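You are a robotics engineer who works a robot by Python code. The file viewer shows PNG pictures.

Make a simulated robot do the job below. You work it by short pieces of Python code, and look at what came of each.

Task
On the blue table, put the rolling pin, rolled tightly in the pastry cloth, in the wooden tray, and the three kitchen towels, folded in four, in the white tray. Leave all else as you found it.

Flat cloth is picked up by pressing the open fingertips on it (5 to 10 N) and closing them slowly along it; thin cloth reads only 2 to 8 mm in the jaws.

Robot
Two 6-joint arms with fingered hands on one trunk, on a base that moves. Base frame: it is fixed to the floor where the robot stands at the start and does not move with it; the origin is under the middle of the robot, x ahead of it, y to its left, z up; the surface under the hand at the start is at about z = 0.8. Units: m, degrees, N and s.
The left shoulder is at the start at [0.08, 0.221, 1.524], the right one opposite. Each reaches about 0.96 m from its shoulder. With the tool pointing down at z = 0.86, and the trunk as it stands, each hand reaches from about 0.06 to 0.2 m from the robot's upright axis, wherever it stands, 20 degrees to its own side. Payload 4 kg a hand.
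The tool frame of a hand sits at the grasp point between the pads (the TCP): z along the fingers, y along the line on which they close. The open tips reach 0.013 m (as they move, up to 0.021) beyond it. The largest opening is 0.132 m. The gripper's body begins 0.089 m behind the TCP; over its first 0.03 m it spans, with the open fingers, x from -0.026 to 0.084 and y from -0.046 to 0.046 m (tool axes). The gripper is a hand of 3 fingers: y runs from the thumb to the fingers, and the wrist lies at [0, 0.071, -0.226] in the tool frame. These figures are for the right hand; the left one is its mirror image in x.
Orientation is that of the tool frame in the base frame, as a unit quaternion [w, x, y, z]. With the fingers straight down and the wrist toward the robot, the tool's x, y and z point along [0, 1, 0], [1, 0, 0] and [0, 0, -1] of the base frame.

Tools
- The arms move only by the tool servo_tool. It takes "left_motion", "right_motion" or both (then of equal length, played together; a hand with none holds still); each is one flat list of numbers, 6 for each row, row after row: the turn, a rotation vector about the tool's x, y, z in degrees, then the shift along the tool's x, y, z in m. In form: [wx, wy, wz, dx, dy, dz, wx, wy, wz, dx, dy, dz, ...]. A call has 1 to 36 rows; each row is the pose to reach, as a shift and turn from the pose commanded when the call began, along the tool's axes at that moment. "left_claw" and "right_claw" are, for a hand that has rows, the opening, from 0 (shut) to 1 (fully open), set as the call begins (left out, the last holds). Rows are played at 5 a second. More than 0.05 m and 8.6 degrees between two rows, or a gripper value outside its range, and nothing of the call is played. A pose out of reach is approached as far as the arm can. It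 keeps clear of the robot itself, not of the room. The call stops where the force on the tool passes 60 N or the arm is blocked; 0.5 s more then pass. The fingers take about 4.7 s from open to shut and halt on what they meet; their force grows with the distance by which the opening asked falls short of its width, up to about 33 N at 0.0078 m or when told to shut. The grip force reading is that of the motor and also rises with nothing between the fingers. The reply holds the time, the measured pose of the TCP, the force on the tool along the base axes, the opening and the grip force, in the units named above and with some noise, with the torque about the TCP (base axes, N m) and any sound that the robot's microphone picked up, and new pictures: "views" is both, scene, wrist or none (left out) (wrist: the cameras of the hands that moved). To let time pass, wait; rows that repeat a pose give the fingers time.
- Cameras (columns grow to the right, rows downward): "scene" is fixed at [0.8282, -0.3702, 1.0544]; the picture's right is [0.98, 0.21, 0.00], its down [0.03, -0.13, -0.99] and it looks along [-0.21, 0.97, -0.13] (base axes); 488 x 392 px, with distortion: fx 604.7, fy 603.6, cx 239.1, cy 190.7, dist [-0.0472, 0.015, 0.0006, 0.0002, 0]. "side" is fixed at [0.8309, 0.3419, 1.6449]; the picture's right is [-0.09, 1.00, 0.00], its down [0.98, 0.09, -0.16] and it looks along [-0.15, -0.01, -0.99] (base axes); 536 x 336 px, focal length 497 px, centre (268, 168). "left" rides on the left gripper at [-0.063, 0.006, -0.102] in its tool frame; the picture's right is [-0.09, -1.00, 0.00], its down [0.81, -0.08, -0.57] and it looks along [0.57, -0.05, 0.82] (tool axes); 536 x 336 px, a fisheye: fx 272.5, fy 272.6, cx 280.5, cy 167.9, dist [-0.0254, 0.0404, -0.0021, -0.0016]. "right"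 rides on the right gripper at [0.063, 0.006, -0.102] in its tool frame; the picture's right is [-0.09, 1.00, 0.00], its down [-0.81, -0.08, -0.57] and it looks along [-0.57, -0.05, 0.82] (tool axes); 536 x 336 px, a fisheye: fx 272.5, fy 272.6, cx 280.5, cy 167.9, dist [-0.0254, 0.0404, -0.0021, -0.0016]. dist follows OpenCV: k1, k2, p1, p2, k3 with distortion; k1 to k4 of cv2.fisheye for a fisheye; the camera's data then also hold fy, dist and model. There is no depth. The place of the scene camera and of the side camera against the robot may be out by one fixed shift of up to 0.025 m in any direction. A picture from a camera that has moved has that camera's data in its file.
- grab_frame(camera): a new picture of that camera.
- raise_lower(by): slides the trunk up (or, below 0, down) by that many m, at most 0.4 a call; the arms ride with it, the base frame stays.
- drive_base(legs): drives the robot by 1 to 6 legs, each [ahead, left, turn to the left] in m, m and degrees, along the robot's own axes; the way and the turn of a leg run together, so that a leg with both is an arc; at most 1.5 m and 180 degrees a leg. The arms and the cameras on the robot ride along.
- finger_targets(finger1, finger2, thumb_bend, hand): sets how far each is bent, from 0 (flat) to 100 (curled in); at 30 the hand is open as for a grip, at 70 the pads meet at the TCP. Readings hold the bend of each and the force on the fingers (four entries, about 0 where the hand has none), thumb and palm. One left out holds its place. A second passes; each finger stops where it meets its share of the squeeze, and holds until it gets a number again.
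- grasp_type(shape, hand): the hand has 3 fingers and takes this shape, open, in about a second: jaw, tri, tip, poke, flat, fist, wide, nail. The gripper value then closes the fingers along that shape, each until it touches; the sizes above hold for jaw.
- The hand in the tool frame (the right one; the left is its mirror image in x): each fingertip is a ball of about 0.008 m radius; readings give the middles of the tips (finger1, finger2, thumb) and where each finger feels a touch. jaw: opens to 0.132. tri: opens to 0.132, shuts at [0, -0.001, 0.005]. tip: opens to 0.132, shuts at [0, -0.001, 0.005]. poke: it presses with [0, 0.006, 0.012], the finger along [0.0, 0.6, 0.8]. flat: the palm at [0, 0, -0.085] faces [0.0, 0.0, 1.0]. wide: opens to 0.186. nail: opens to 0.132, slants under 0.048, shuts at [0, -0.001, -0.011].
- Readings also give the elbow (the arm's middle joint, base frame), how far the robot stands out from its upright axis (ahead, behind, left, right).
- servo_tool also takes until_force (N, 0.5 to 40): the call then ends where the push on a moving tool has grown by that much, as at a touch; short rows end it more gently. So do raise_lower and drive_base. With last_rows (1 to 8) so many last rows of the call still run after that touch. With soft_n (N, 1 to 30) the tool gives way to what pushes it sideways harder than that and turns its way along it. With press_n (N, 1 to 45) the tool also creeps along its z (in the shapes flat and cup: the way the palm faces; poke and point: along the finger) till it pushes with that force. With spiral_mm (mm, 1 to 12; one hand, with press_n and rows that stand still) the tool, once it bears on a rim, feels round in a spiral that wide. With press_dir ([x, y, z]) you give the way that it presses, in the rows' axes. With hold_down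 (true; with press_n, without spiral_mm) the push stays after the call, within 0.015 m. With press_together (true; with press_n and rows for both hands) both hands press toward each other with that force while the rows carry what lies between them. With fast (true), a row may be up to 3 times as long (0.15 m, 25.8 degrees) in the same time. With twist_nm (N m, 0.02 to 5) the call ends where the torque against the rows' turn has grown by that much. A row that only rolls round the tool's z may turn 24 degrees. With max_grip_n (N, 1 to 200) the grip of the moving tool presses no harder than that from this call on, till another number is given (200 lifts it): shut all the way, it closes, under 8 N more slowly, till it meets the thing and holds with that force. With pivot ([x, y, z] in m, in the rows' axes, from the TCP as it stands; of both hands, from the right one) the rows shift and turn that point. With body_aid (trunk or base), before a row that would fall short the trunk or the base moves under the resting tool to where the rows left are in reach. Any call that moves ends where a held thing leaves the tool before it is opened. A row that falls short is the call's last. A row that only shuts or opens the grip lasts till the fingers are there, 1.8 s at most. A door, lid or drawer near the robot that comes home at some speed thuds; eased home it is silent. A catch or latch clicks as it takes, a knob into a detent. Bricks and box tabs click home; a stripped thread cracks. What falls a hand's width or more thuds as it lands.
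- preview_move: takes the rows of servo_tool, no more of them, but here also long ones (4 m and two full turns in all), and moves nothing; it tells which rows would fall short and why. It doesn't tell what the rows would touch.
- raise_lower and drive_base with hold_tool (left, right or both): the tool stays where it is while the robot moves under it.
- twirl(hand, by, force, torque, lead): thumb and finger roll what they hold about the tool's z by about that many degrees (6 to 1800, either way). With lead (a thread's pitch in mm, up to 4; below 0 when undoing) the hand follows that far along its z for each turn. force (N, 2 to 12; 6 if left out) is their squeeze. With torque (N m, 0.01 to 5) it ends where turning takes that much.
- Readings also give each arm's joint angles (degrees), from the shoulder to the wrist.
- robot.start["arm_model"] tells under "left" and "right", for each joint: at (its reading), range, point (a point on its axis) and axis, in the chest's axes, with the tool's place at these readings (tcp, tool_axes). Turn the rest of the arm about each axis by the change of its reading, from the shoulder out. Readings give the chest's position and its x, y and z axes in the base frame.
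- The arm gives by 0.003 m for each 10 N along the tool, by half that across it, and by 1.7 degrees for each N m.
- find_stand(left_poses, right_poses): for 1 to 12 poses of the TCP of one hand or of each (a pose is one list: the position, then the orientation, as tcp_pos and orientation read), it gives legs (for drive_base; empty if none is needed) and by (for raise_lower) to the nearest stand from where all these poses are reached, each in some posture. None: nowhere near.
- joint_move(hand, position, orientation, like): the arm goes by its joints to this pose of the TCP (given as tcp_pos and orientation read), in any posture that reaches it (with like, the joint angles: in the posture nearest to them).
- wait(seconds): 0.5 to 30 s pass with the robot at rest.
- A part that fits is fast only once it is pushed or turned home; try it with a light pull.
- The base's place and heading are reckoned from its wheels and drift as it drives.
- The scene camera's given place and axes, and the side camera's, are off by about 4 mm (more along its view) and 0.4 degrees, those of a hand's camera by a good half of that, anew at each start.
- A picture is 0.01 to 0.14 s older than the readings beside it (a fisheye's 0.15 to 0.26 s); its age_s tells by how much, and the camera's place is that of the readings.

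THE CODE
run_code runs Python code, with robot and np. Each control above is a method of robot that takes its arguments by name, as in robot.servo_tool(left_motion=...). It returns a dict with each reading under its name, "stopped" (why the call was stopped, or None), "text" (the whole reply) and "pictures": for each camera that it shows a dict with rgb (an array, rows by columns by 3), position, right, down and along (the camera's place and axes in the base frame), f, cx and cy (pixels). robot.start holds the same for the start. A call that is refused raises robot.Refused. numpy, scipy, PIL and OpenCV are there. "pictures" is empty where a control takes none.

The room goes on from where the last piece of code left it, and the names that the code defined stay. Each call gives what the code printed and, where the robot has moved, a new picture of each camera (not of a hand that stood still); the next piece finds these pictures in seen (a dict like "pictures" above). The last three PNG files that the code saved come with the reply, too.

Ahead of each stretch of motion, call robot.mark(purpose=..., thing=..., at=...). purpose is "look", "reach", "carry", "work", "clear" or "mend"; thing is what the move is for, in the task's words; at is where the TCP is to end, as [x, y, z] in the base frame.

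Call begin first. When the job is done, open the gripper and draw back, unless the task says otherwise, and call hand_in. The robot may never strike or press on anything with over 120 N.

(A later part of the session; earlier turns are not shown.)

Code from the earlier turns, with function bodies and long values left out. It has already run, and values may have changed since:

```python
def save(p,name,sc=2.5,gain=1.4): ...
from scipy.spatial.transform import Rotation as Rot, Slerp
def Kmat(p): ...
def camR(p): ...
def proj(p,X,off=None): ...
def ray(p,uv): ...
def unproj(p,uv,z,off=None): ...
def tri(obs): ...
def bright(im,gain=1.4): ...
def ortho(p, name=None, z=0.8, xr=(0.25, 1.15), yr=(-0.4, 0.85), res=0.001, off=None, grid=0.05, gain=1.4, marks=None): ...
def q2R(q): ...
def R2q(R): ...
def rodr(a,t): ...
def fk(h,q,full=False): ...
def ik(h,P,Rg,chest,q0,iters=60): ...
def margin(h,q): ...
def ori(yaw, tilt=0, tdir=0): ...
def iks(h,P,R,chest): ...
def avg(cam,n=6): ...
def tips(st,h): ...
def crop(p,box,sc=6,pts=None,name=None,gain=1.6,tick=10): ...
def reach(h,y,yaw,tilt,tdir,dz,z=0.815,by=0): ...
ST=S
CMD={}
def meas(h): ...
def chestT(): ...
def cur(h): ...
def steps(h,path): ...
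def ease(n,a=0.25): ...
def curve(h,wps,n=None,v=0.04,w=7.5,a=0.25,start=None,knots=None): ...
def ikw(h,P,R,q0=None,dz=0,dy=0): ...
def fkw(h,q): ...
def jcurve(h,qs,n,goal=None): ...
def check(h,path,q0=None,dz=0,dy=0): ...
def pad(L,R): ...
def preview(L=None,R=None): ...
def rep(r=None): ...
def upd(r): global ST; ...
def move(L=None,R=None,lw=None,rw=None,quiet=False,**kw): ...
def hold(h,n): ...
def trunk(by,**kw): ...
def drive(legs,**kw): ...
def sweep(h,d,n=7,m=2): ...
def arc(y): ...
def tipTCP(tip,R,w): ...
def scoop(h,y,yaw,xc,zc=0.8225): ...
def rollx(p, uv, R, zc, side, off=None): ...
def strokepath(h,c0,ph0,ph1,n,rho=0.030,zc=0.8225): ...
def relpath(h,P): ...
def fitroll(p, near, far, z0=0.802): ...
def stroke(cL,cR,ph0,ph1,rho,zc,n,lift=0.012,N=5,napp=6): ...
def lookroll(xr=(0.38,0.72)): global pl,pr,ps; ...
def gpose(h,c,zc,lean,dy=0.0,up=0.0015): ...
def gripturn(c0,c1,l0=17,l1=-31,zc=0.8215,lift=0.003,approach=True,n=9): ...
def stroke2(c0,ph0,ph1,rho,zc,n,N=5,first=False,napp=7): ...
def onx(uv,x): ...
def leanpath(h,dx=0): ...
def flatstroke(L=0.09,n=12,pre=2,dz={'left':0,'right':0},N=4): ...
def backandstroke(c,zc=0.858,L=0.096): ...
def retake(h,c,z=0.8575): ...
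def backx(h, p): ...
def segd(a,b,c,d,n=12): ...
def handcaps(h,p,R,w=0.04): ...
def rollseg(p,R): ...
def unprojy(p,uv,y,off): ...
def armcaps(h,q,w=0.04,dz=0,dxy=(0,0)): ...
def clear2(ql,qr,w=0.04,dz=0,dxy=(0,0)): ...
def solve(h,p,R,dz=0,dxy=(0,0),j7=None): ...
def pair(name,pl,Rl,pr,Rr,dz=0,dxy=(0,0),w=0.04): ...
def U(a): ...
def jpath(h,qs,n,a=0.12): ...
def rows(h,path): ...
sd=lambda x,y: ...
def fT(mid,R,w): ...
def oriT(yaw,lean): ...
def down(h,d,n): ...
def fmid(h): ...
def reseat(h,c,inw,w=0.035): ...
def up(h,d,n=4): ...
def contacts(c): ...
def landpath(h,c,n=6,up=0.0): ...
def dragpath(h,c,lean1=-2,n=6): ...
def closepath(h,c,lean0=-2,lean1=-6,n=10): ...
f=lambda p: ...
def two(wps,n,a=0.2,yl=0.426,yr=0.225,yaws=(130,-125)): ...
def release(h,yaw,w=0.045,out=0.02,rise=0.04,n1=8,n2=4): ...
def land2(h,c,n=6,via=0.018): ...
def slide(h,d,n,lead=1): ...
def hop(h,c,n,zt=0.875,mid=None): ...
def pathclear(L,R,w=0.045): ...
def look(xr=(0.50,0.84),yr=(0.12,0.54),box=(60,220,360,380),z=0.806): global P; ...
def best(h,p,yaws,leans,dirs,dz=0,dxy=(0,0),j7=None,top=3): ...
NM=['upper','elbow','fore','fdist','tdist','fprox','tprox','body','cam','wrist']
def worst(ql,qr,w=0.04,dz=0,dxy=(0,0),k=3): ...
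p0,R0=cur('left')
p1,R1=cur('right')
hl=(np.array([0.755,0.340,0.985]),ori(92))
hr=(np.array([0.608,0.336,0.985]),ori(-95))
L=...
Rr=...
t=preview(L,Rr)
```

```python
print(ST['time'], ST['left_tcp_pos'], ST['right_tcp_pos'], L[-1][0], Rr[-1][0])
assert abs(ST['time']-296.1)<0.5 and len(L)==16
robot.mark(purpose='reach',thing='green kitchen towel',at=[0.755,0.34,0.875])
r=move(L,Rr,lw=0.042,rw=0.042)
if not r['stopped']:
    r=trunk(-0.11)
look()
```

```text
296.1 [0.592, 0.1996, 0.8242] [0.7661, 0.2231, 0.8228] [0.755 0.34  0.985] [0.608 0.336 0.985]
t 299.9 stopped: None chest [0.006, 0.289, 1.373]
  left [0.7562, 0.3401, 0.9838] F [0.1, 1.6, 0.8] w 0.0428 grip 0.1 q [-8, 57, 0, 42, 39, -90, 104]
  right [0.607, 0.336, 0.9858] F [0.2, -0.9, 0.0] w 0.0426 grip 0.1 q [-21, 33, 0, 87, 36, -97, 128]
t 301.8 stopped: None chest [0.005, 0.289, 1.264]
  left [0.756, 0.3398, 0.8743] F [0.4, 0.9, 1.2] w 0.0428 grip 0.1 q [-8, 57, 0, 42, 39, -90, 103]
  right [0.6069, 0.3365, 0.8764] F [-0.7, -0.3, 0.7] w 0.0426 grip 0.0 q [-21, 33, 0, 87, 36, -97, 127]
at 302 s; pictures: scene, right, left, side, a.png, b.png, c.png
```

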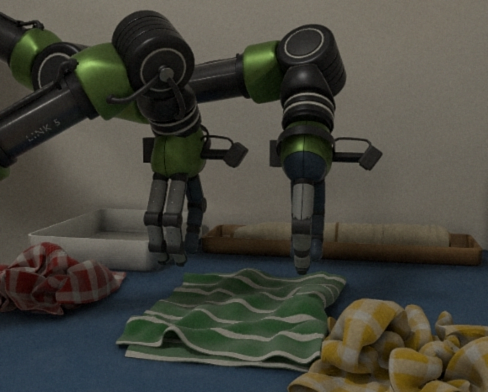

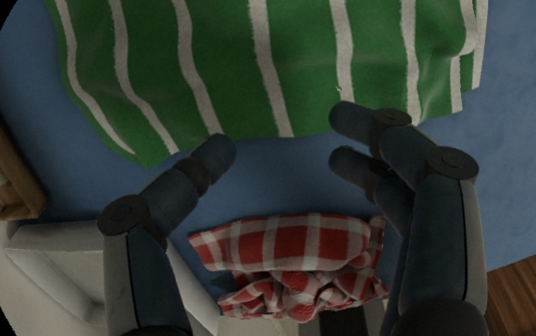

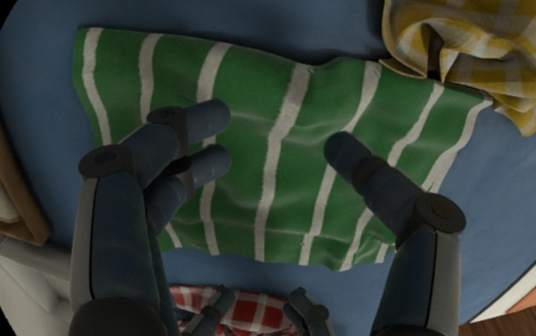

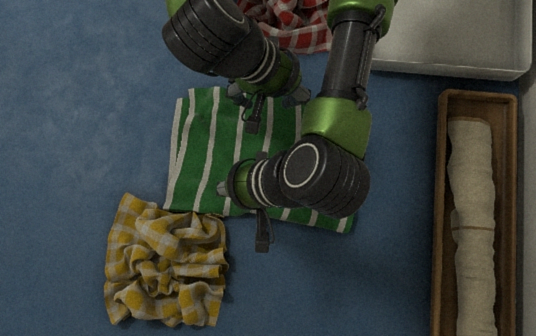

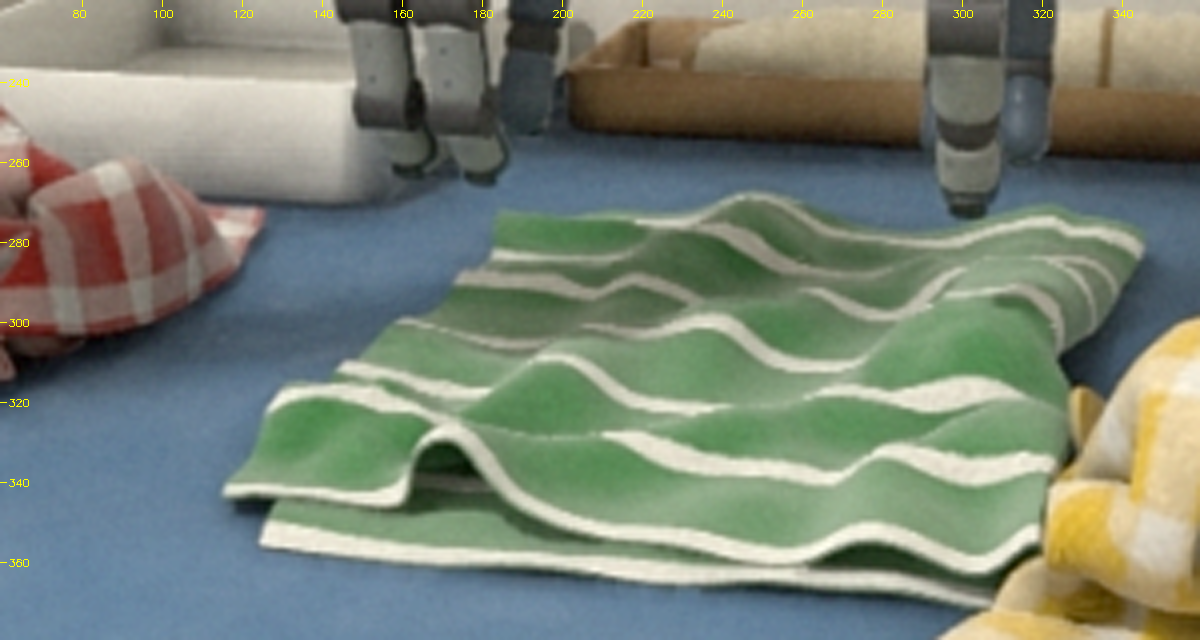

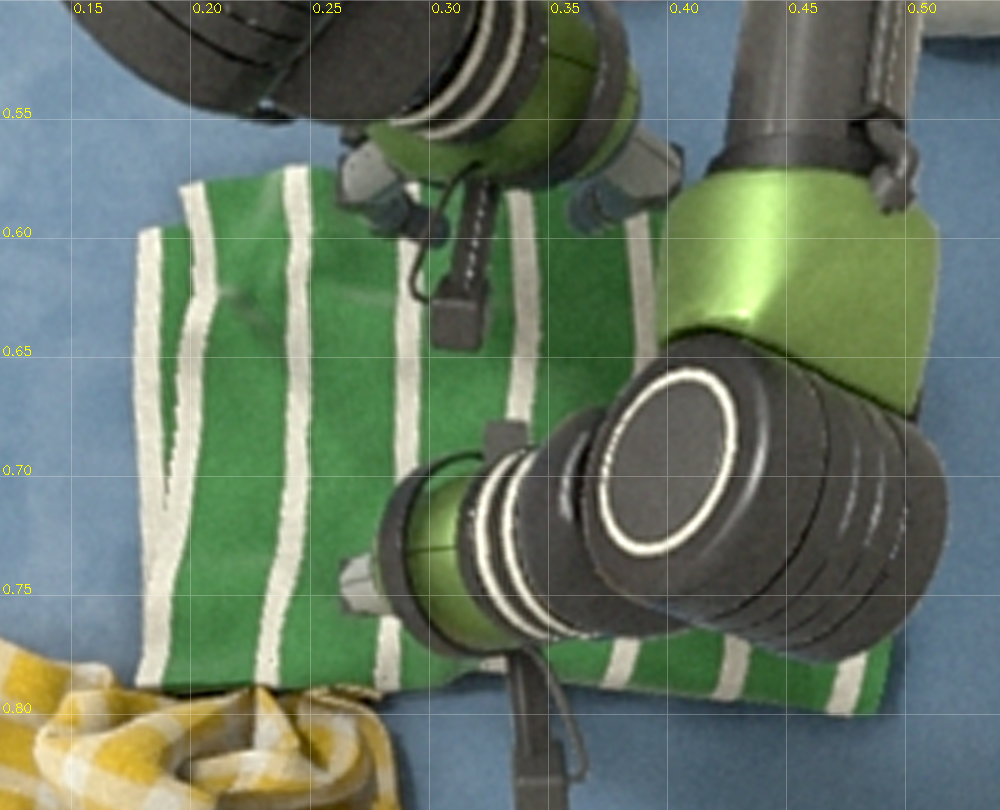

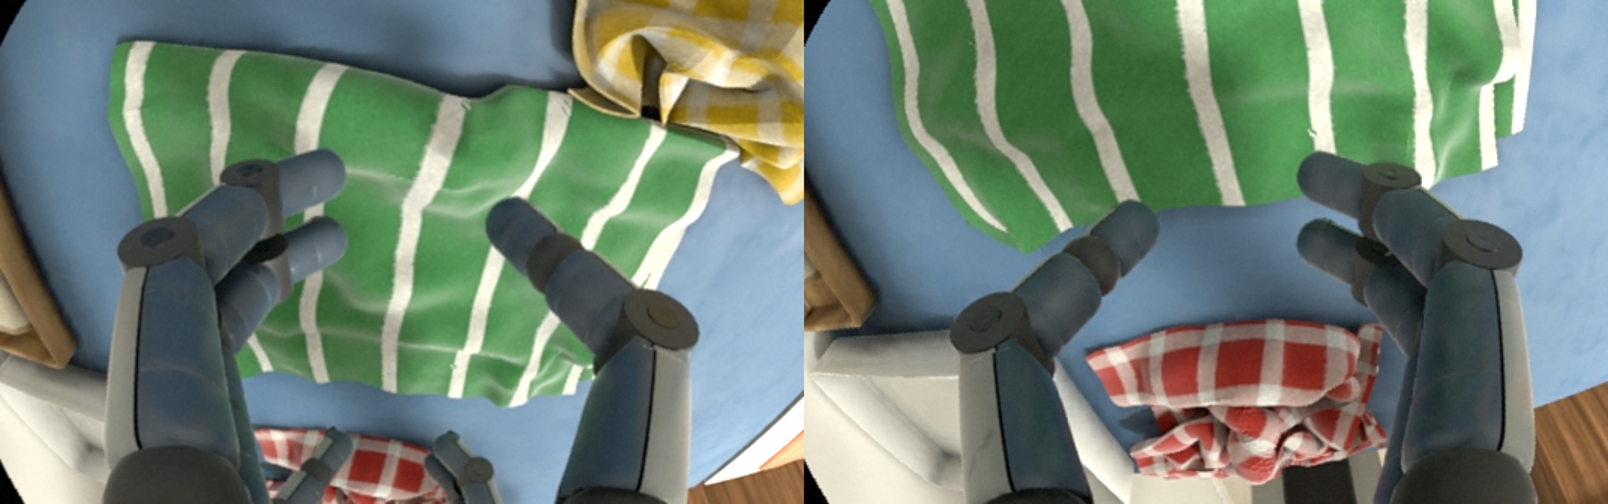

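```python
CL={'left':dict(yaw=91,w=0.042),'right':dict(yaw=-93,w=0.042)}
pl=np.array([0.757,0.3365,0.8165]); pr=np.array([0.611,0.3395,0.8165])
L=curve('left',[(pl,oriT(91,-1))],n=5); Rr=curve('right',[(pr,oriT(-93,-1))],n=5)
print(check('left',L),check('right',Rr)); t=preview(L,Rr); print(t)
assert t.startswith('every')
robot.mark(purpose='reach',thing='green kitchen towel',at=pl.round(3).tolist())
r=move(L,Rr)
r=move(down('left',0.002,3),down('right',0.002,3),press_n=8)
print(np.round(tips(ST,'left'),4),np.round(tips(ST,'right'),4))
robot.mark(purpose='work',thing='green kitchen towel',at=pl.round(3).tolist())
r=move(closepath('left',CL['left'],-1,-4,9),closepath('right',CL['right'],-1,-4,9),lw=0,rw=0,press_n=8)
print(r['left_fingertips'],r['right_fingertips'],r['left_finger forces'],r['right_finger forces'])
look()
```

```text
err 0.0000 margin 18 q [-9, 62, 0, 20, 39, -78, 93] err 0.0000 margin 19 q [-21, 32, 0, 77, 35, -91, 121]
every row is in reach
left fingertips at the last pose, as now bent (base frame): [[0.768, 0.367, 0.812], [0.744, 0.366, 0.812], [0.757, 0.307, 0.812]]
right fingertips at the last pose, as now bent (base frame): [[0.621, 0.309, 0.811], [0.597, 0.31, 0.811], [0.612, 0.368, 0.811]]
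t 303.4 stopped: None chest [0.005, 0.289, 1.264]
  left [0.7585, 0.337, 0.8164] F [0.0, 1.0, 1.8] w 0.0428 grip 0.0 q [-9, 60, 0, 27, 39, -80, 95]
  right [0.6106, 0.3392, 0.8161] F [0.0, -0.8, 2.9] w 0.0426 grip 0.1 q [-21, 31, 0, 78, 35, -91, 121]
t 304.7 stopped: None chest [0.003, 0.289, 1.264]
  left [0.7584, 0.3365, 0.8154] F [-1.4, 1.8, 9.6] w 0.0418 grip 0.2 q [-9, 61, 0, 24, 39, -79, 94]
  right [0.6106, 0.3395, 0.816] F [0.3, -1.8, 10.7] w 0.041 grip 0.2 q [-21, 32, 0, 78, 35, -91, 121]
[[0.7699 0.3662 0.8112]
 [0.7466 0.366  0.8105]
 [0.7589 0.3066 0.8108]] [[0.6203 0.3091 0.8109]
 [0.5979 0.3122 0.8114]
 [0.6116 0.3693 0.8118]]
t 307.2 stopped: None chest [0.004, 0.289, 1.264]
  left [0.7593, 0.3369, 0.8161] F [-0.5, 2.3, 8.1] w 0.0 grip 33.4 q [-10, 63, 0, 19, 36, -78, 94]
  right [0.6113, 0.3392, 0.8163] F [0.3, -2.4, 6.7] w 0.0032 grip 32.8 q [-22, 32, 0, 77, 32, -92, 122]
[[-0.0126, 0.0045, 0.005], [0.0118, 0.0043, 0.0063], [-0.0002, -0.0121, 0.0044]] [[0.0118, 0.0078, 0.0059], [-0.0116, 0.0035, 0.0048], [-0.0005, -0.0137, 0.0032]] [0.0, 0.0, 0.1, 0.0, 0.0, 0.0] [0.0, 0.1, 0.0, 0.0, 0.0, 0.1]
at 308 s; pictures: scene, right, left, side, a.png, b.png, c.png
```

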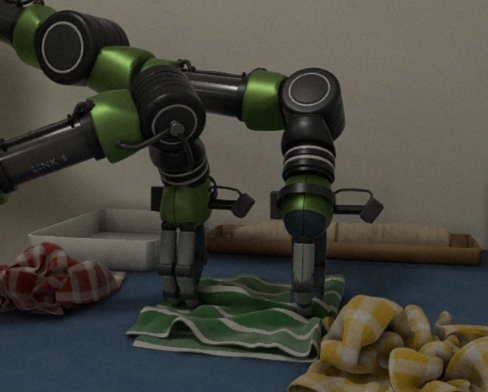

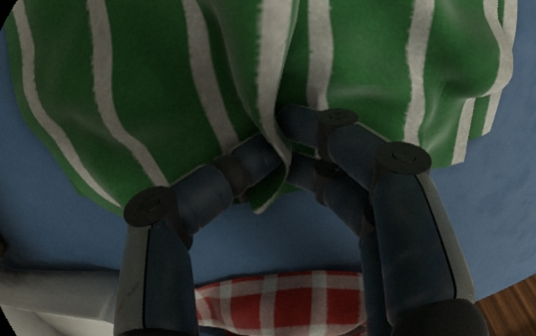

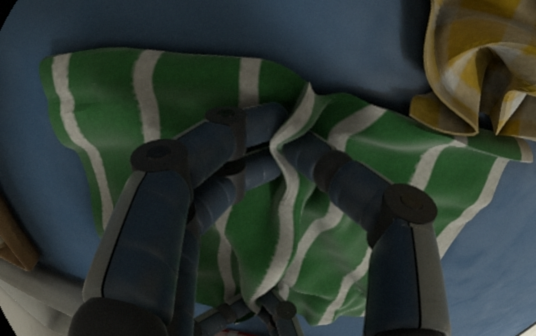

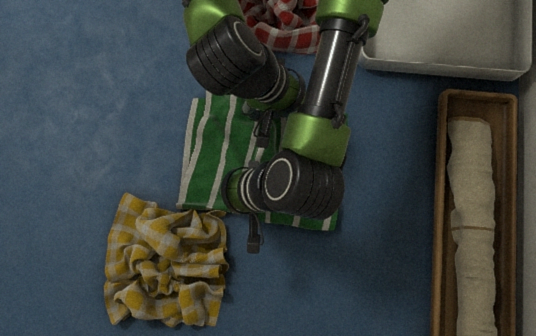

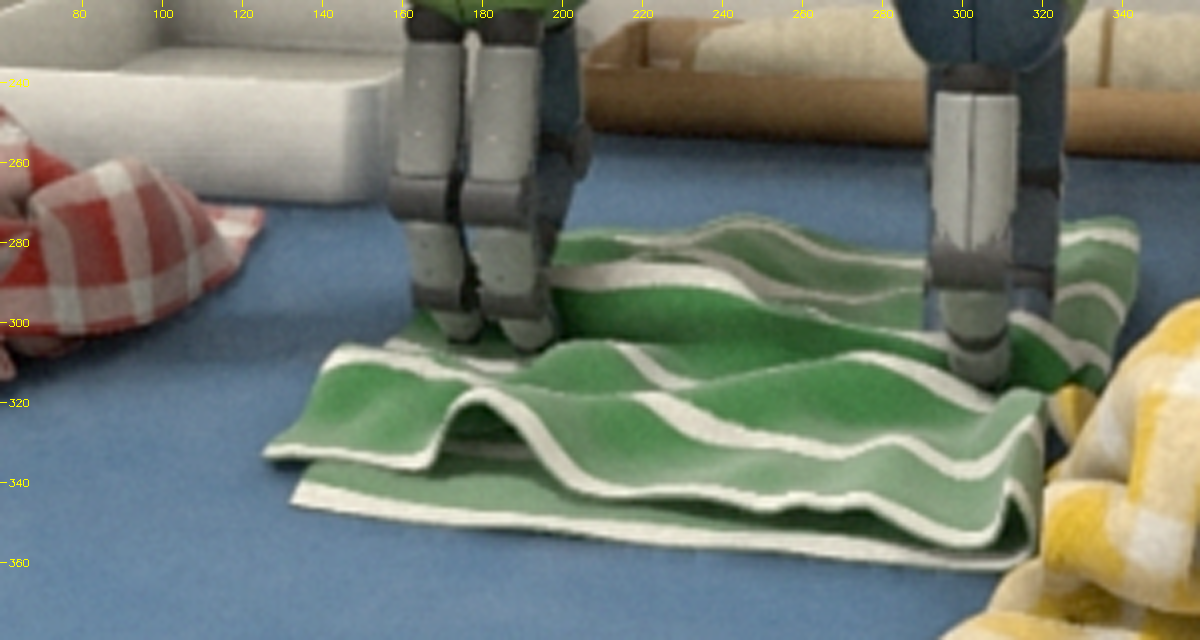

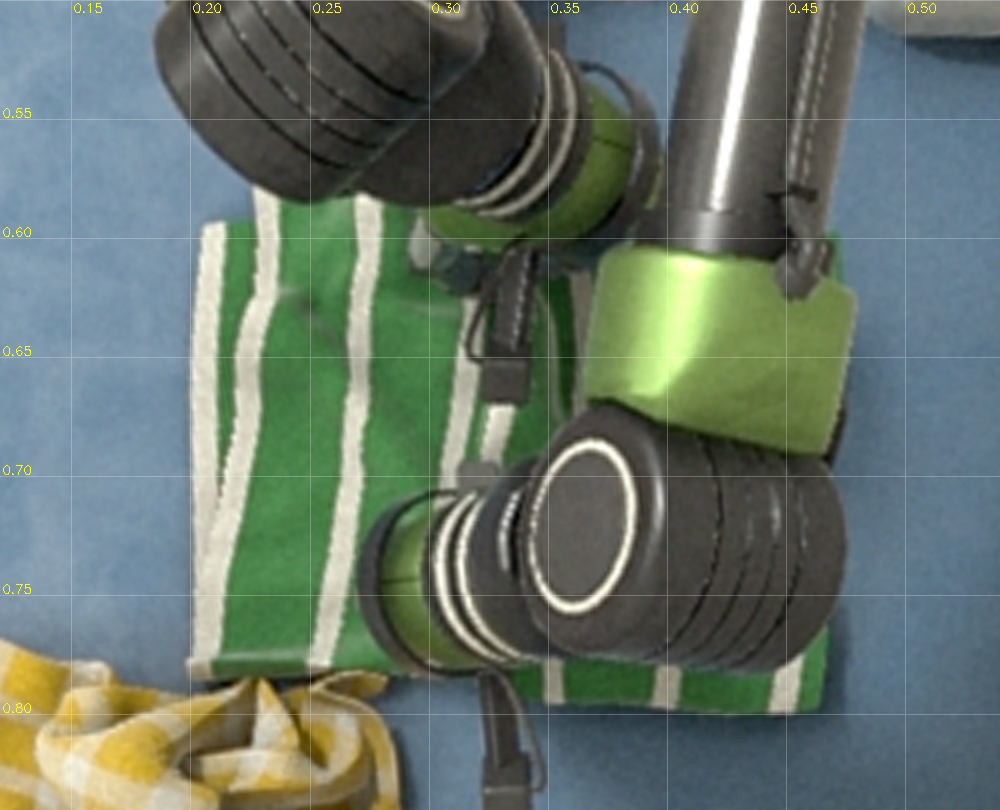

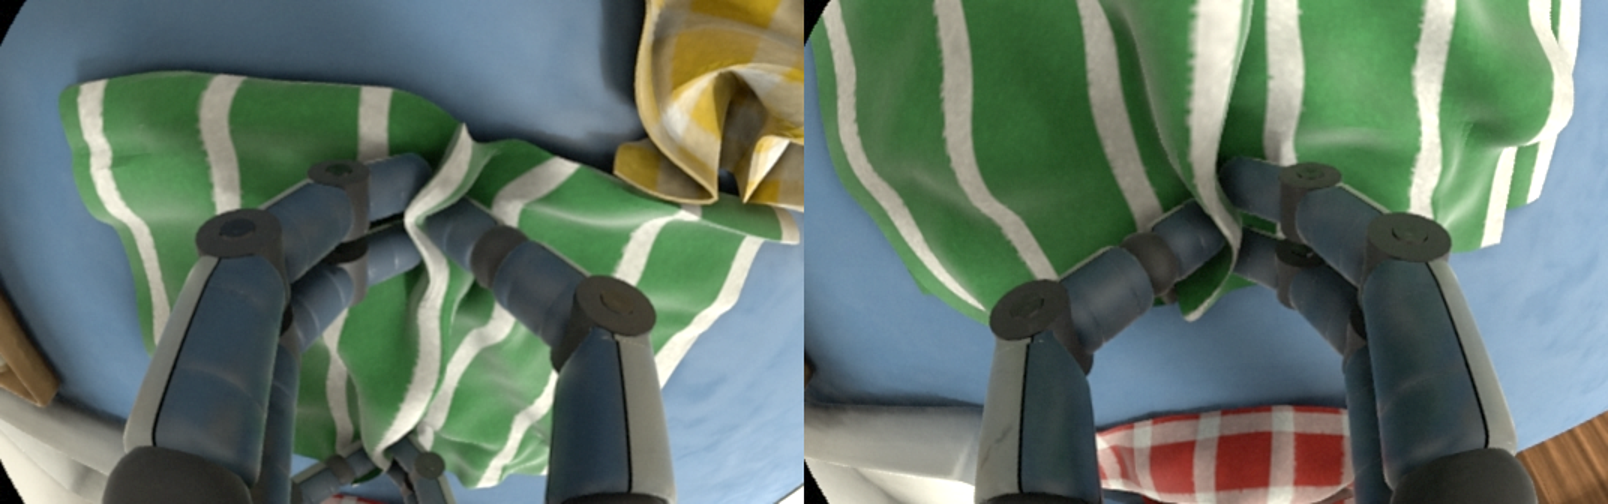

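```python
robot.mark(purpose='work',thing='green kitchen towel',at=[0.757,0.337,0.995])
r=trunk(0.18)
look(box=(60,100,400,380))
```

```text
t 310.3 stopped: None chest [0.006, 0.289, 1.443]
  left [0.7578, 0.3371, 0.9908] F [-2.7, 1.8, 0.4] w 0.0002 grip 32.6 q [-10, 62, 0, 21, 36, -78, 95]
  right [0.6113, 0.3389, 0.9924] F [3.5, -0.6, -0.1] w 0.004 grip 33.3 q [-22, 32, 0, 78, 32, -92, 122]
at 311 s; pictures: scene, right, left, side, a.png, b.png, c.png
```

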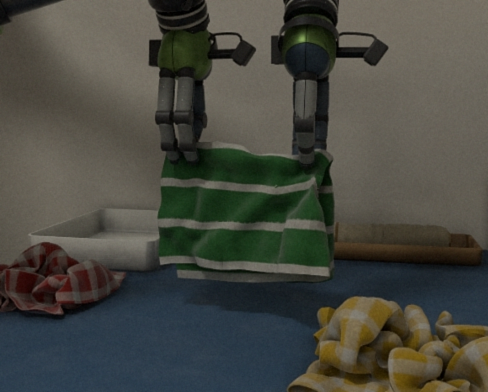

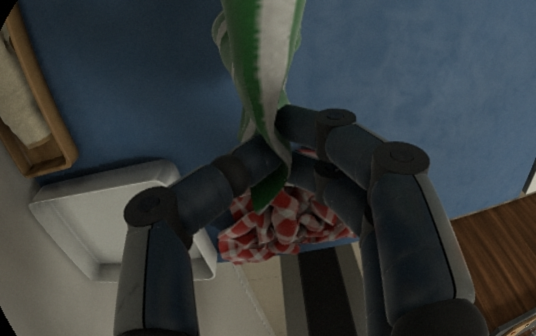

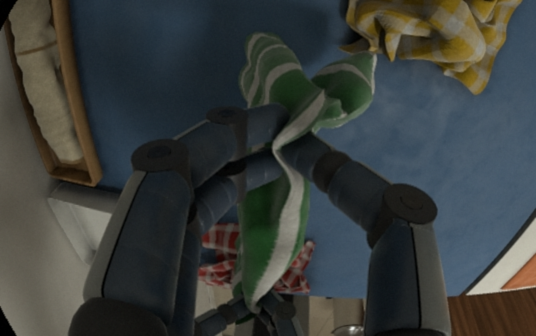

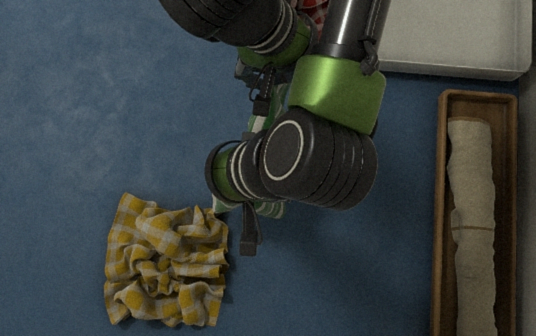

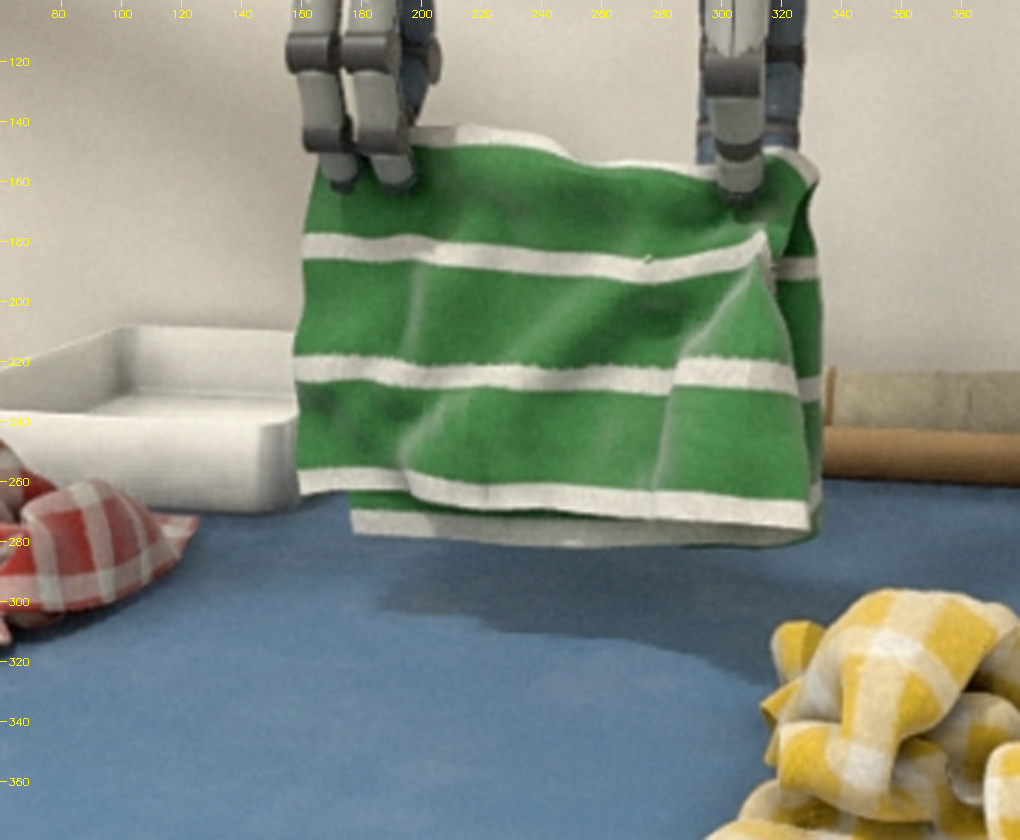

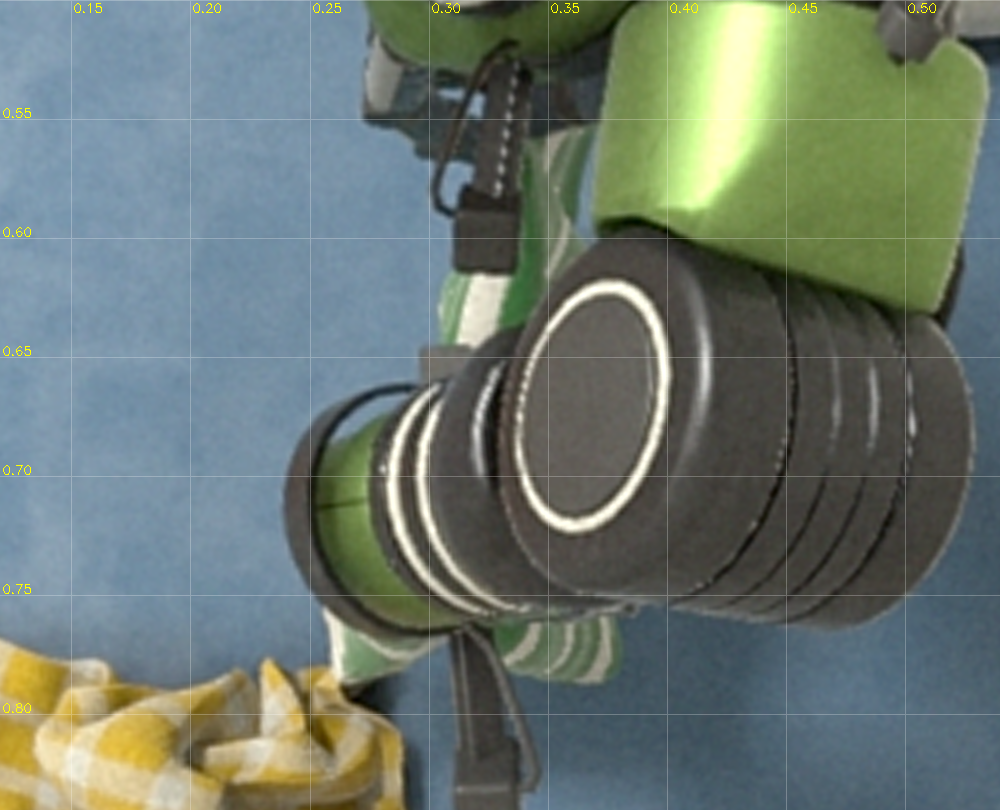

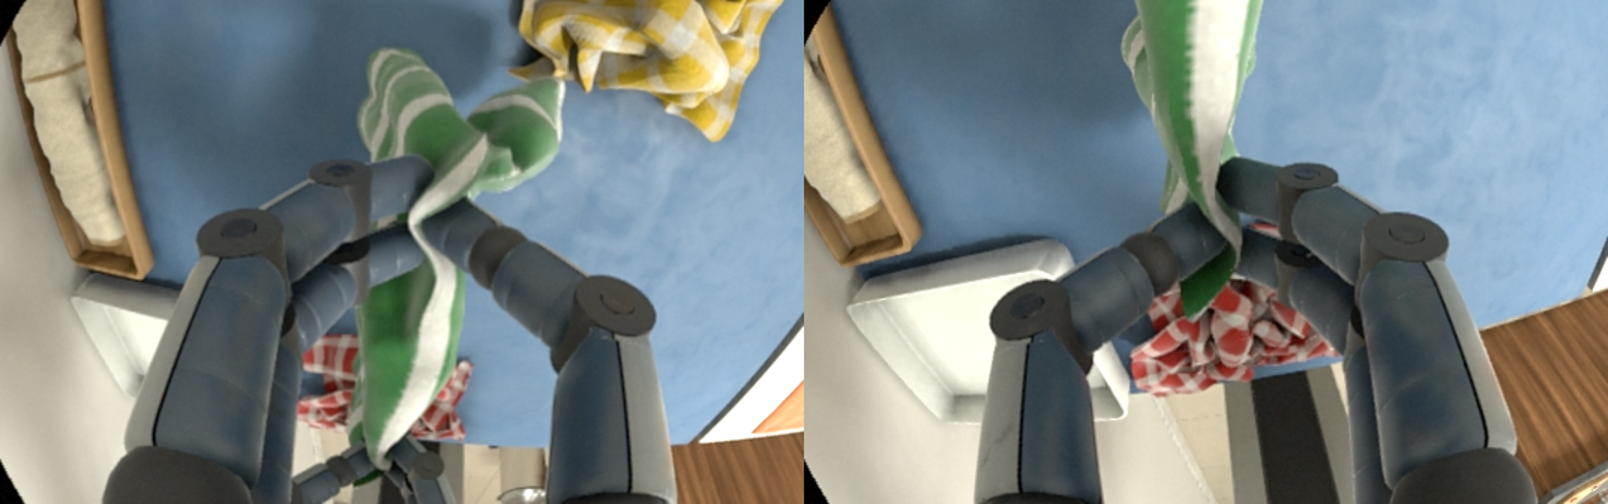

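```python
CMD.clear()
def carry(c1,z1,Rl1,Rr1,sp,n=22,zc=0.015,phi1=90,bow=(0,0),rp=1.0):
    (pl,Rl),(pr,Rr_)=cur('left'),cur('right'); c0=(pl+pr)/2; d=pl-pr; phi0=np.degrees(np.arctan2(d[1],d[0])); s0=np.linalg.norm(d[:2])
    sl=Slerp([0,1],Rot.from_matrix([Rl,Rl1])); sr=Slerp([0,1],Rot.from_matrix([Rr_,Rr1])); L=[];R=[]
    for u in np.clip(ease(n,0.2),0,1):
        c=c0+(np.array([c1[0],c1[1],z1])-c0)*u+np.array([bow[0],bow[1],zc])*np.sin(np.pi*u)
        v=min(1,u*rp); a=U(phi0+(phi1-phi0)*v)*(s0+(sp-s0)*min(1,3*u))/2
        L.append((c+a,sl(v).as_matrix())); R.append((c-a,sr(v).as_matrix()))
    return L,R
def wallclear(h,path,w=0.0):
    q=ST[h+'_joint angles']; ym=0
    for p,R in path:
        q,_=ikw(h,p,R,q); ym=max(ym,max(max(a[1],b[1])+r for a,b,r in armcaps(h,q,w)))
    return round(ym,3)
RL1=ori(165,24,50); RR1=ori(-20,28,35)
L,Rr=carry((0.475,0.622),1.0,RL1,RR1,0.1455,n=18,zc=0.03)
print(check('left',L),check('right',Rr),pathclear(L,Rr,0.0),steps('left',L),steps('right',Rr),wallclear('left',L)); print(preview(L,Rr))
for x,z in ((0.44,0.945),(0.335,0.85)):
    ql,qr=pair('lo',(x,0.695,z),RL1,(x,0.55,z),RR1,w=0); print(worst(ql,qr,0.03))
```

```text
err 0.0001 margin 20 q [27, -9, 0, 127, 20, -68, 131] err 0.0001 margin 12 q [-47, 28, 0, 83, 31, -100, 67] [-0.016 -0.018 -0.014 -0.005  0.004  0.012  0.013  0.012  0.011  0.011
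  0.01   0.01   0.01   0.01   0.01   0.011  0.011  0.011] (np.float64(0.03063183757181747), np.float64(5.01905906863385)) (np.float64(0.018582191171514516), np.float64(5.046652269364879)) 0.744
every row is in reach
left fingertips at the last pose, as now bent (base frame): [[0.474, 0.708, 1.0], [0.469, 0.686, 0.99], [0.484, 0.693, 0.999]]
right fingertips at the last pose, as now bent (base frame): [[0.483, 0.559, 1.001], [0.476, 0.538, 0.992], [0.467, 0.552, 0.997]]
lo         L e0.000 m 24 [ 30 -16 123  25 -59 123] | R e0.000 m 22 [-50  22  83  30 -93  67] | clr 0.011 ymax 0.745
[(0.011, 'body', 'cam'), (0.019, 'wrist', 'cam'), (0.042, 'wrist', 'body')]
lo         L e0.000 m 30 [ 46 -30 117  44 -51  93] | R e0.000 m 36 [-60  12  82  28 -79  70] | clr 0.011 ymax 0.745
[(0.011, 'body', 'cam'), (0.019, 'wrist', 'cam'), (0.042, 'wrist', 'body')]
at 311 s; pictures: scene, side
```

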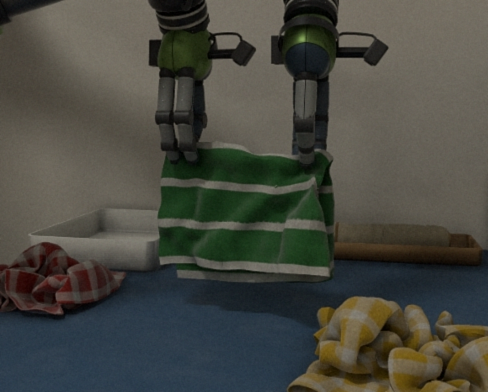

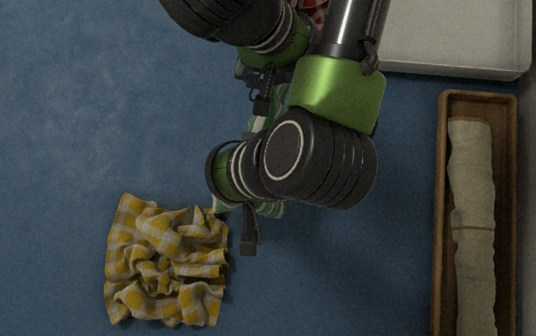

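```python
robot.mark(purpose='carry',thing='green kitchen towel',at=[0.335,0.695,0.85])
r=move(L,Rr)
look(xr=(0.36,0.66),yr=(0.42,0.80),box=(0,60,300,300),z=0.85)
```

```text
t 314.9 stopped: None chest [0.003, 0.291, 1.442]
  left [0.4735, 0.6955, 1.0003] F [1.5, -3.5, -0.3] w 0.0004 grip 32.8 q [27, -9, 0, 127, 20, -68, 131]
  right [0.4741, 0.5503, 0.9992] F [-0.5, 1.9, 0.4] w 0.0036 grip 32.8 q [-47, 27, 0, 84, 31, -100, 68]
at 315 s; pictures: scene, right, left, side, a.png, b.png, c.png
```

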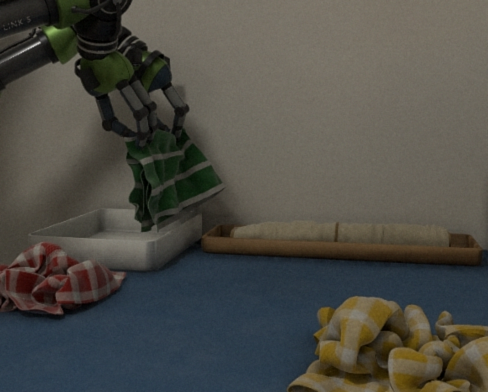

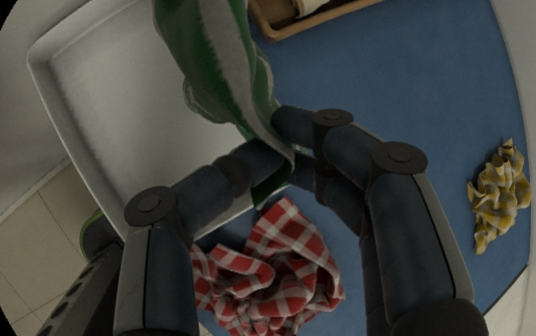

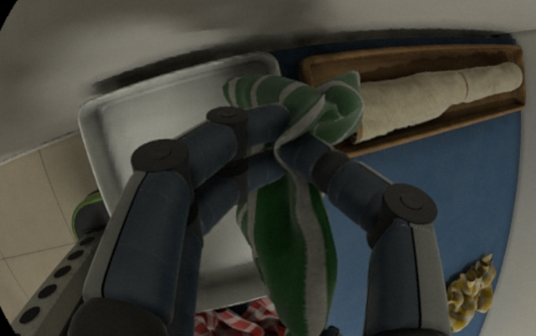

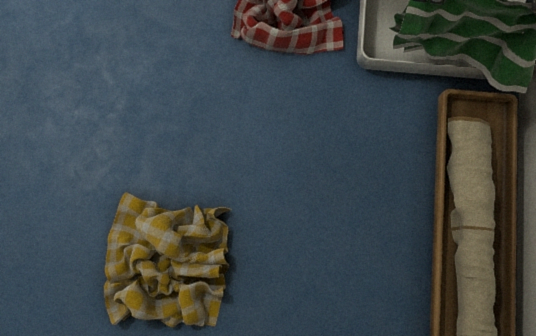

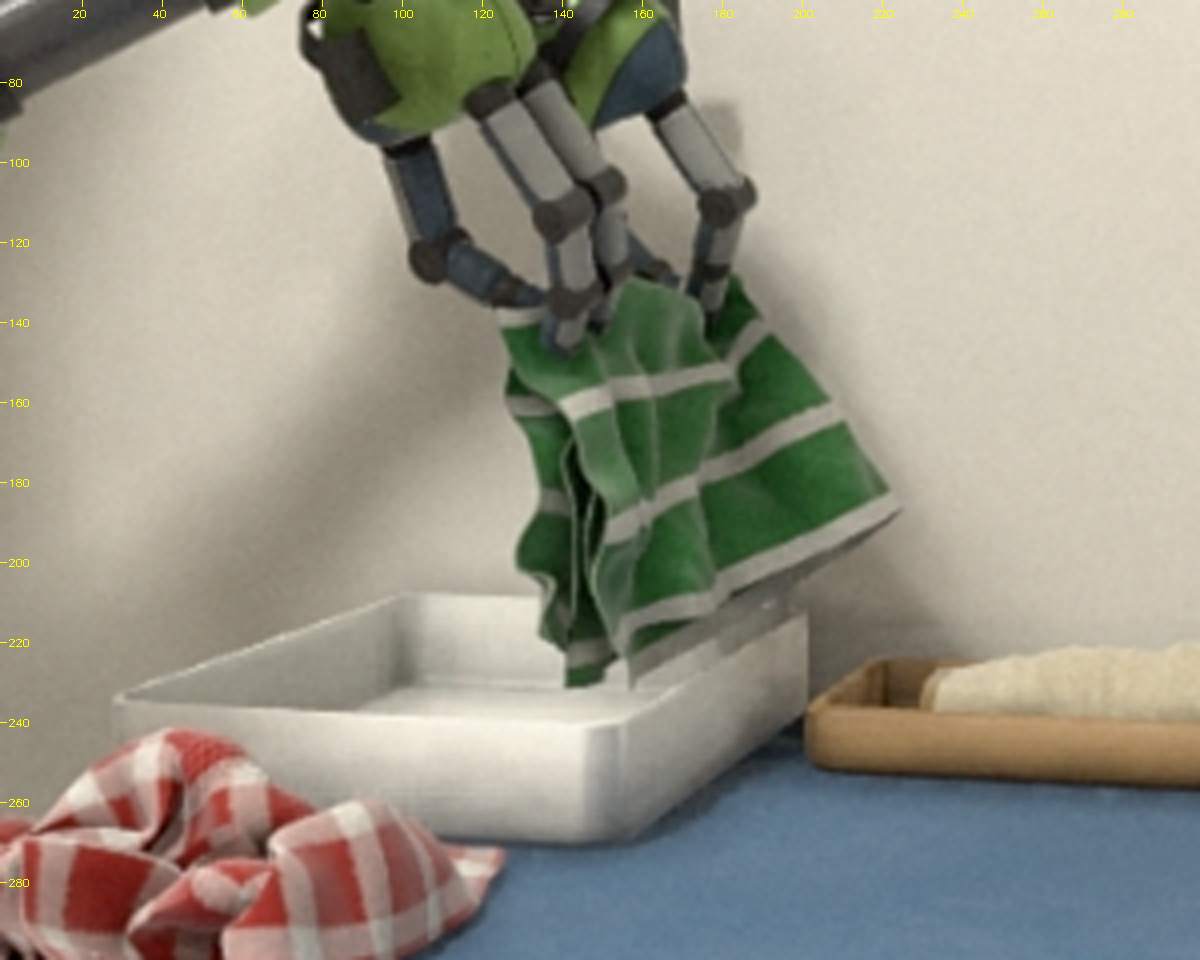

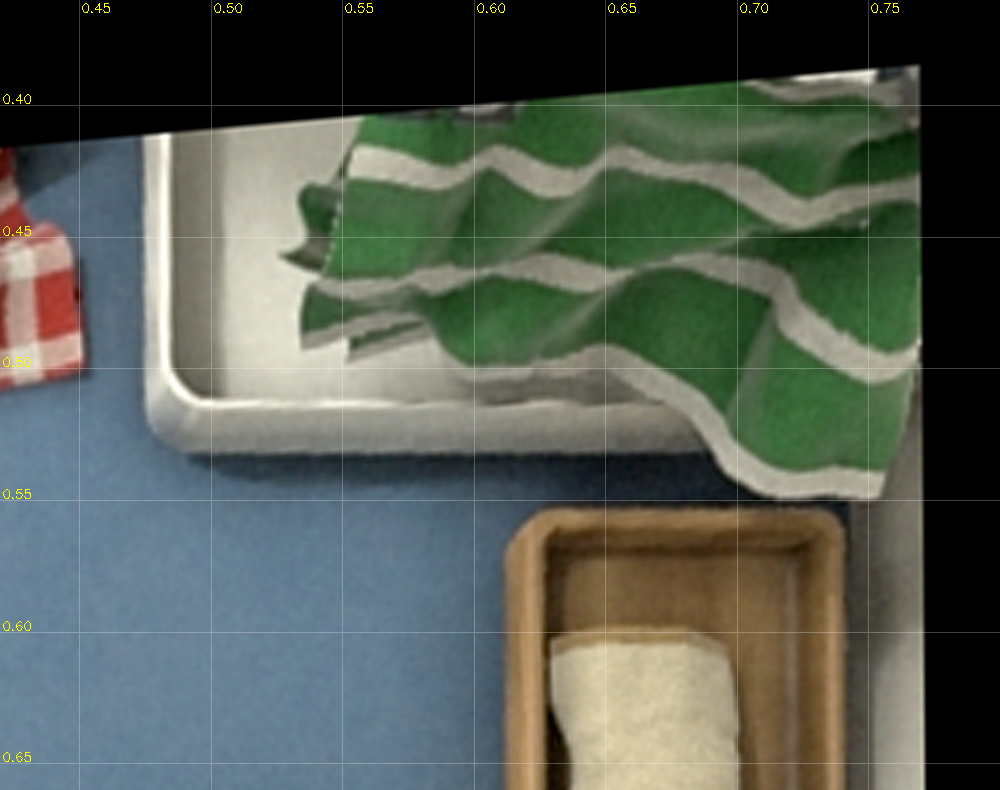

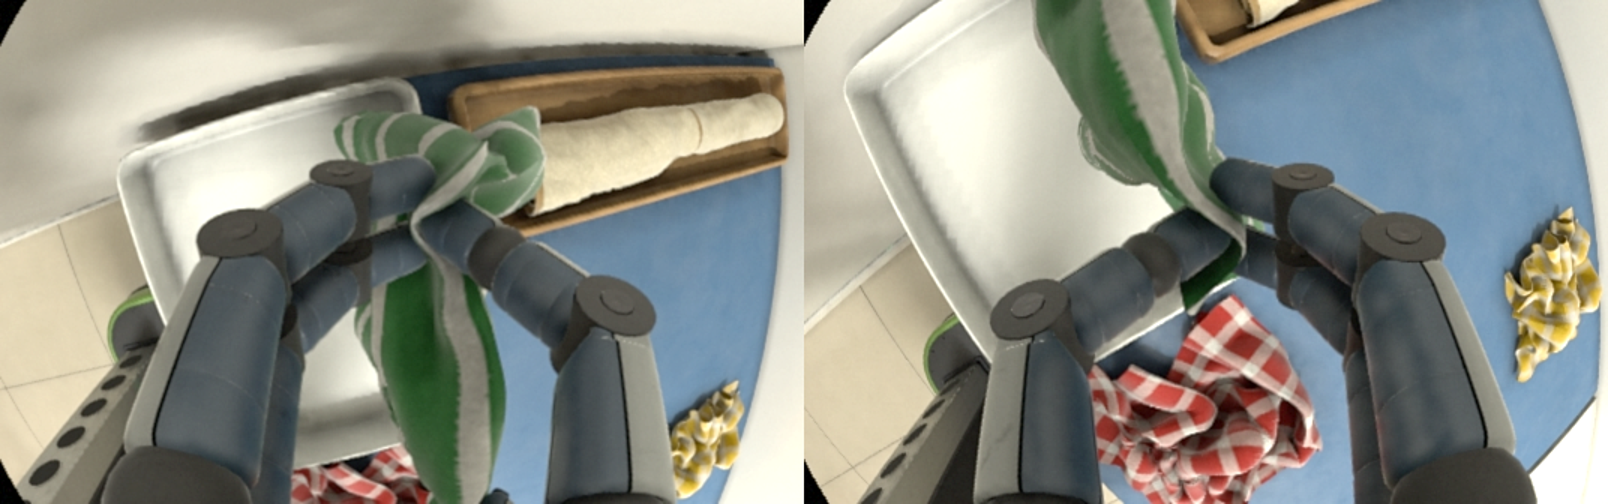

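```python
def two2(wps,n,yl,yr,Rl,Rr_,a=0.2):
    return curve('left',[((x,yl,z),Rl) for x,z in wps],n=n,a=a),curve('right',[((x,yr,z),Rr_) for x,z in wps],n=n,a=a)
L,Rr=two2([(0.468,0.957),(0.425,0.935),(0.38,0.90),(0.347,0.866)],13,0.690,0.545,RL1,RR1)
print(check('left',L),check('right',Rr),wallclear('left',L)); t=preview(L,Rr); print(t); assert t.startswith('every')
r=move(L,Rr)
look(xr=(0.36,0.66),yr=(0.42,0.80),box=(0,100,240,300),z=0.82)
```

```text
err 0.0000 margin 21 q [42, -29, 0, 119, 40, -51, 100] err 0.0000 margin 16 q [-58, 12, 0, 84, 29, -82, 69] 0.743
left hand would fall short: row 9, 10, 11, 12, 13 (row 9: the arm would meet the robot's body; short by 0.013 m and 0.0 degrees; no clear posture reaches the last pose from here; it does with the base 0.1 m ahead and 0.0 to the left; it does with the tool turned by [-12.0, -7.0, -6.0] degrees about the base axes; with body_aid the robot looks for a place from which the rows are in reach)
left fingertips at the last pose, as now bent (base frame): [[0.347, 0.703, 0.865], [0.343, 0.681, 0.856], [0.357, 0.688, 0.864]]
right fingertips at the last pose, as now bent (base frame): [[0.354, 0.555, 0.867], [0.348, 0.533, 0.858], [0.339, 0.547, 0.863]]
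Traceback (most recent call last):
  File "code119", line 4, in <module>
    print(check('left',L),check('right',Rr),wallclear('left',L)); t=preview(L,Rr); print(t); assert t.startswith('every')
                                                                                                    ~~~~~~~~~~~~^^^^^^^^^
AssertionError
at 315 s; pictures: scene, side
```

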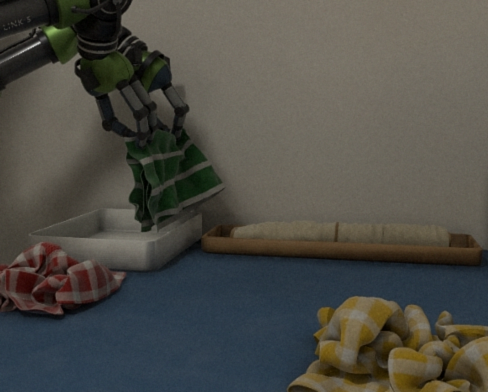

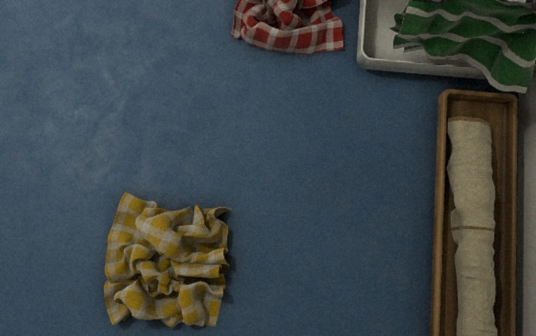

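```python
def lay(RL2,RR2,xe=0.347,ze=0.866,dz=0,n=13,yl=0.690,yr=0.545):
    wps=[(0.468,0.957+dz),(0.425,0.935+dz),(0.38,0.90+dz*0.7),(xe,ze)]; f=[0.1,0.4,0.75,1]
    sl=Slerp([0,1],Rot.from_matrix([cur('left')[1],RL2])); sr=Slerp([0,1],Rot.from_matrix([cur('right')[1],RR2]))
    return curve('left',[((x,yl,z),sl(u).as_matrix()) for (x,z),u in zip(wps,f)],n=n,a=0.2),curve('right',[((x,yr,z),sr(u).as_matrix()) for (x,z),u in zip(wps,f)],n=n,a=0.2)
for a in [(165,17,60),(165,14,80),(160,12,70),(170,15,90),(150,14,70)]:
    L,Rr=lay(ori(*a),ori(-20,22,40))
    print(a,check('left',L),check('right',Rr),wallclear('left',L,0.03),pathclear(L,Rr,0.0).min(),preview(L,Rr).split('\n')[0][:150])
```

```text
(165, 17, 60) err 0.0001 margin 21 q [40, -25, 0, 120, 32, -59, 111] err 0.0000 margin 15 q [-56, 15, 0, 81, 33, -87, 70] 0.747 0.011 left hand would fall short: row 11, 12, 13 (row 11: the arm would meet the robot's body; short by 0.012 m and 0.0 degrees; the last pose is in reach w
(165, 14, 80) err 0.0001 margin 21 q [37, -22, 0, 119, 25, -64, 119] err 0.0000 margin 15 q [-56, 15, 0, 81, 33, -87, 70] 0.749 0.011 every row is in reach
(160, 12, 70) err 0.0001 margin 21 q [41, -21, 0, 119, 31, -69, 111] err 0.0000 margin 15 q [-56, 15, 0, 81, 33, -87, 70] 0.753 0.011 every row is in reach
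(170, 15, 90) err 0.0000 margin 21 q [34, -22, 0, 119, 18, -62, 127] err 0.0000 margin 15 q [-56, 15, 0, 81, 33, -87, 70] 0.748 0.01 every row is in reach
(150, 14, 70) err 0.0001 margin 21 q [41, -20, 0, 118, 32, -75, 102] err 0.0000 margin 15 q [-56, 15, 0, 81, 33, -87, 70] 0.745 0.011 every row is in reach
at 315 s; pictures: scene, side
```

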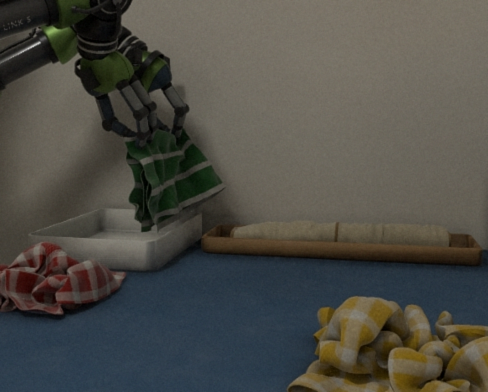

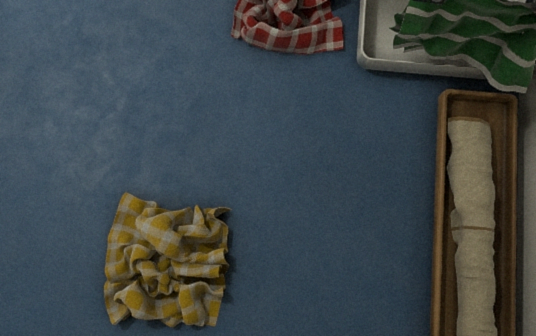

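```python
RL2=ori(165,14,78); RR2=ori(-20,22,40)
L,Rr=lay(RL2,RR2,xe=0.343,ze=0.864)
t=preview(L,Rr); print(t); assert t.startswith('every')
r=move(L,Rr)
look(xr=(0.36,0.66),yr=(0.42,0.80),box=(0,100,240,300),z=0.82)
```

```text
every row is in reach
left fingertips at the last pose, as now bent (base frame): [[0.343, 0.703, 0.862], [0.337, 0.68, 0.855], [0.352, 0.688, 0.86]]
right fingertips at the last pose, as now bent (base frame): [[0.35, 0.555, 0.863], [0.344, 0.533, 0.856], [0.335, 0.547, 0.862]]
t 319.3 stopped: None chest [0.002, 0.29, 1.442]
  left [0.3428, 0.6898, 0.8634] F [1.7, -2.3, 0.3] w 0.0004 grip 32.7 q [39, -23, 0, 120, 27, -64, 116]
  right [0.3419, 0.5444, 0.8632] F [0.2, 2.4, 0.8] w 0.0036 grip 33.4 q [-57, 14, 0, 82, 32, -86, 71]
at 319 s; pictures: scene, right, left, side, a.png, b.png, c.png
```

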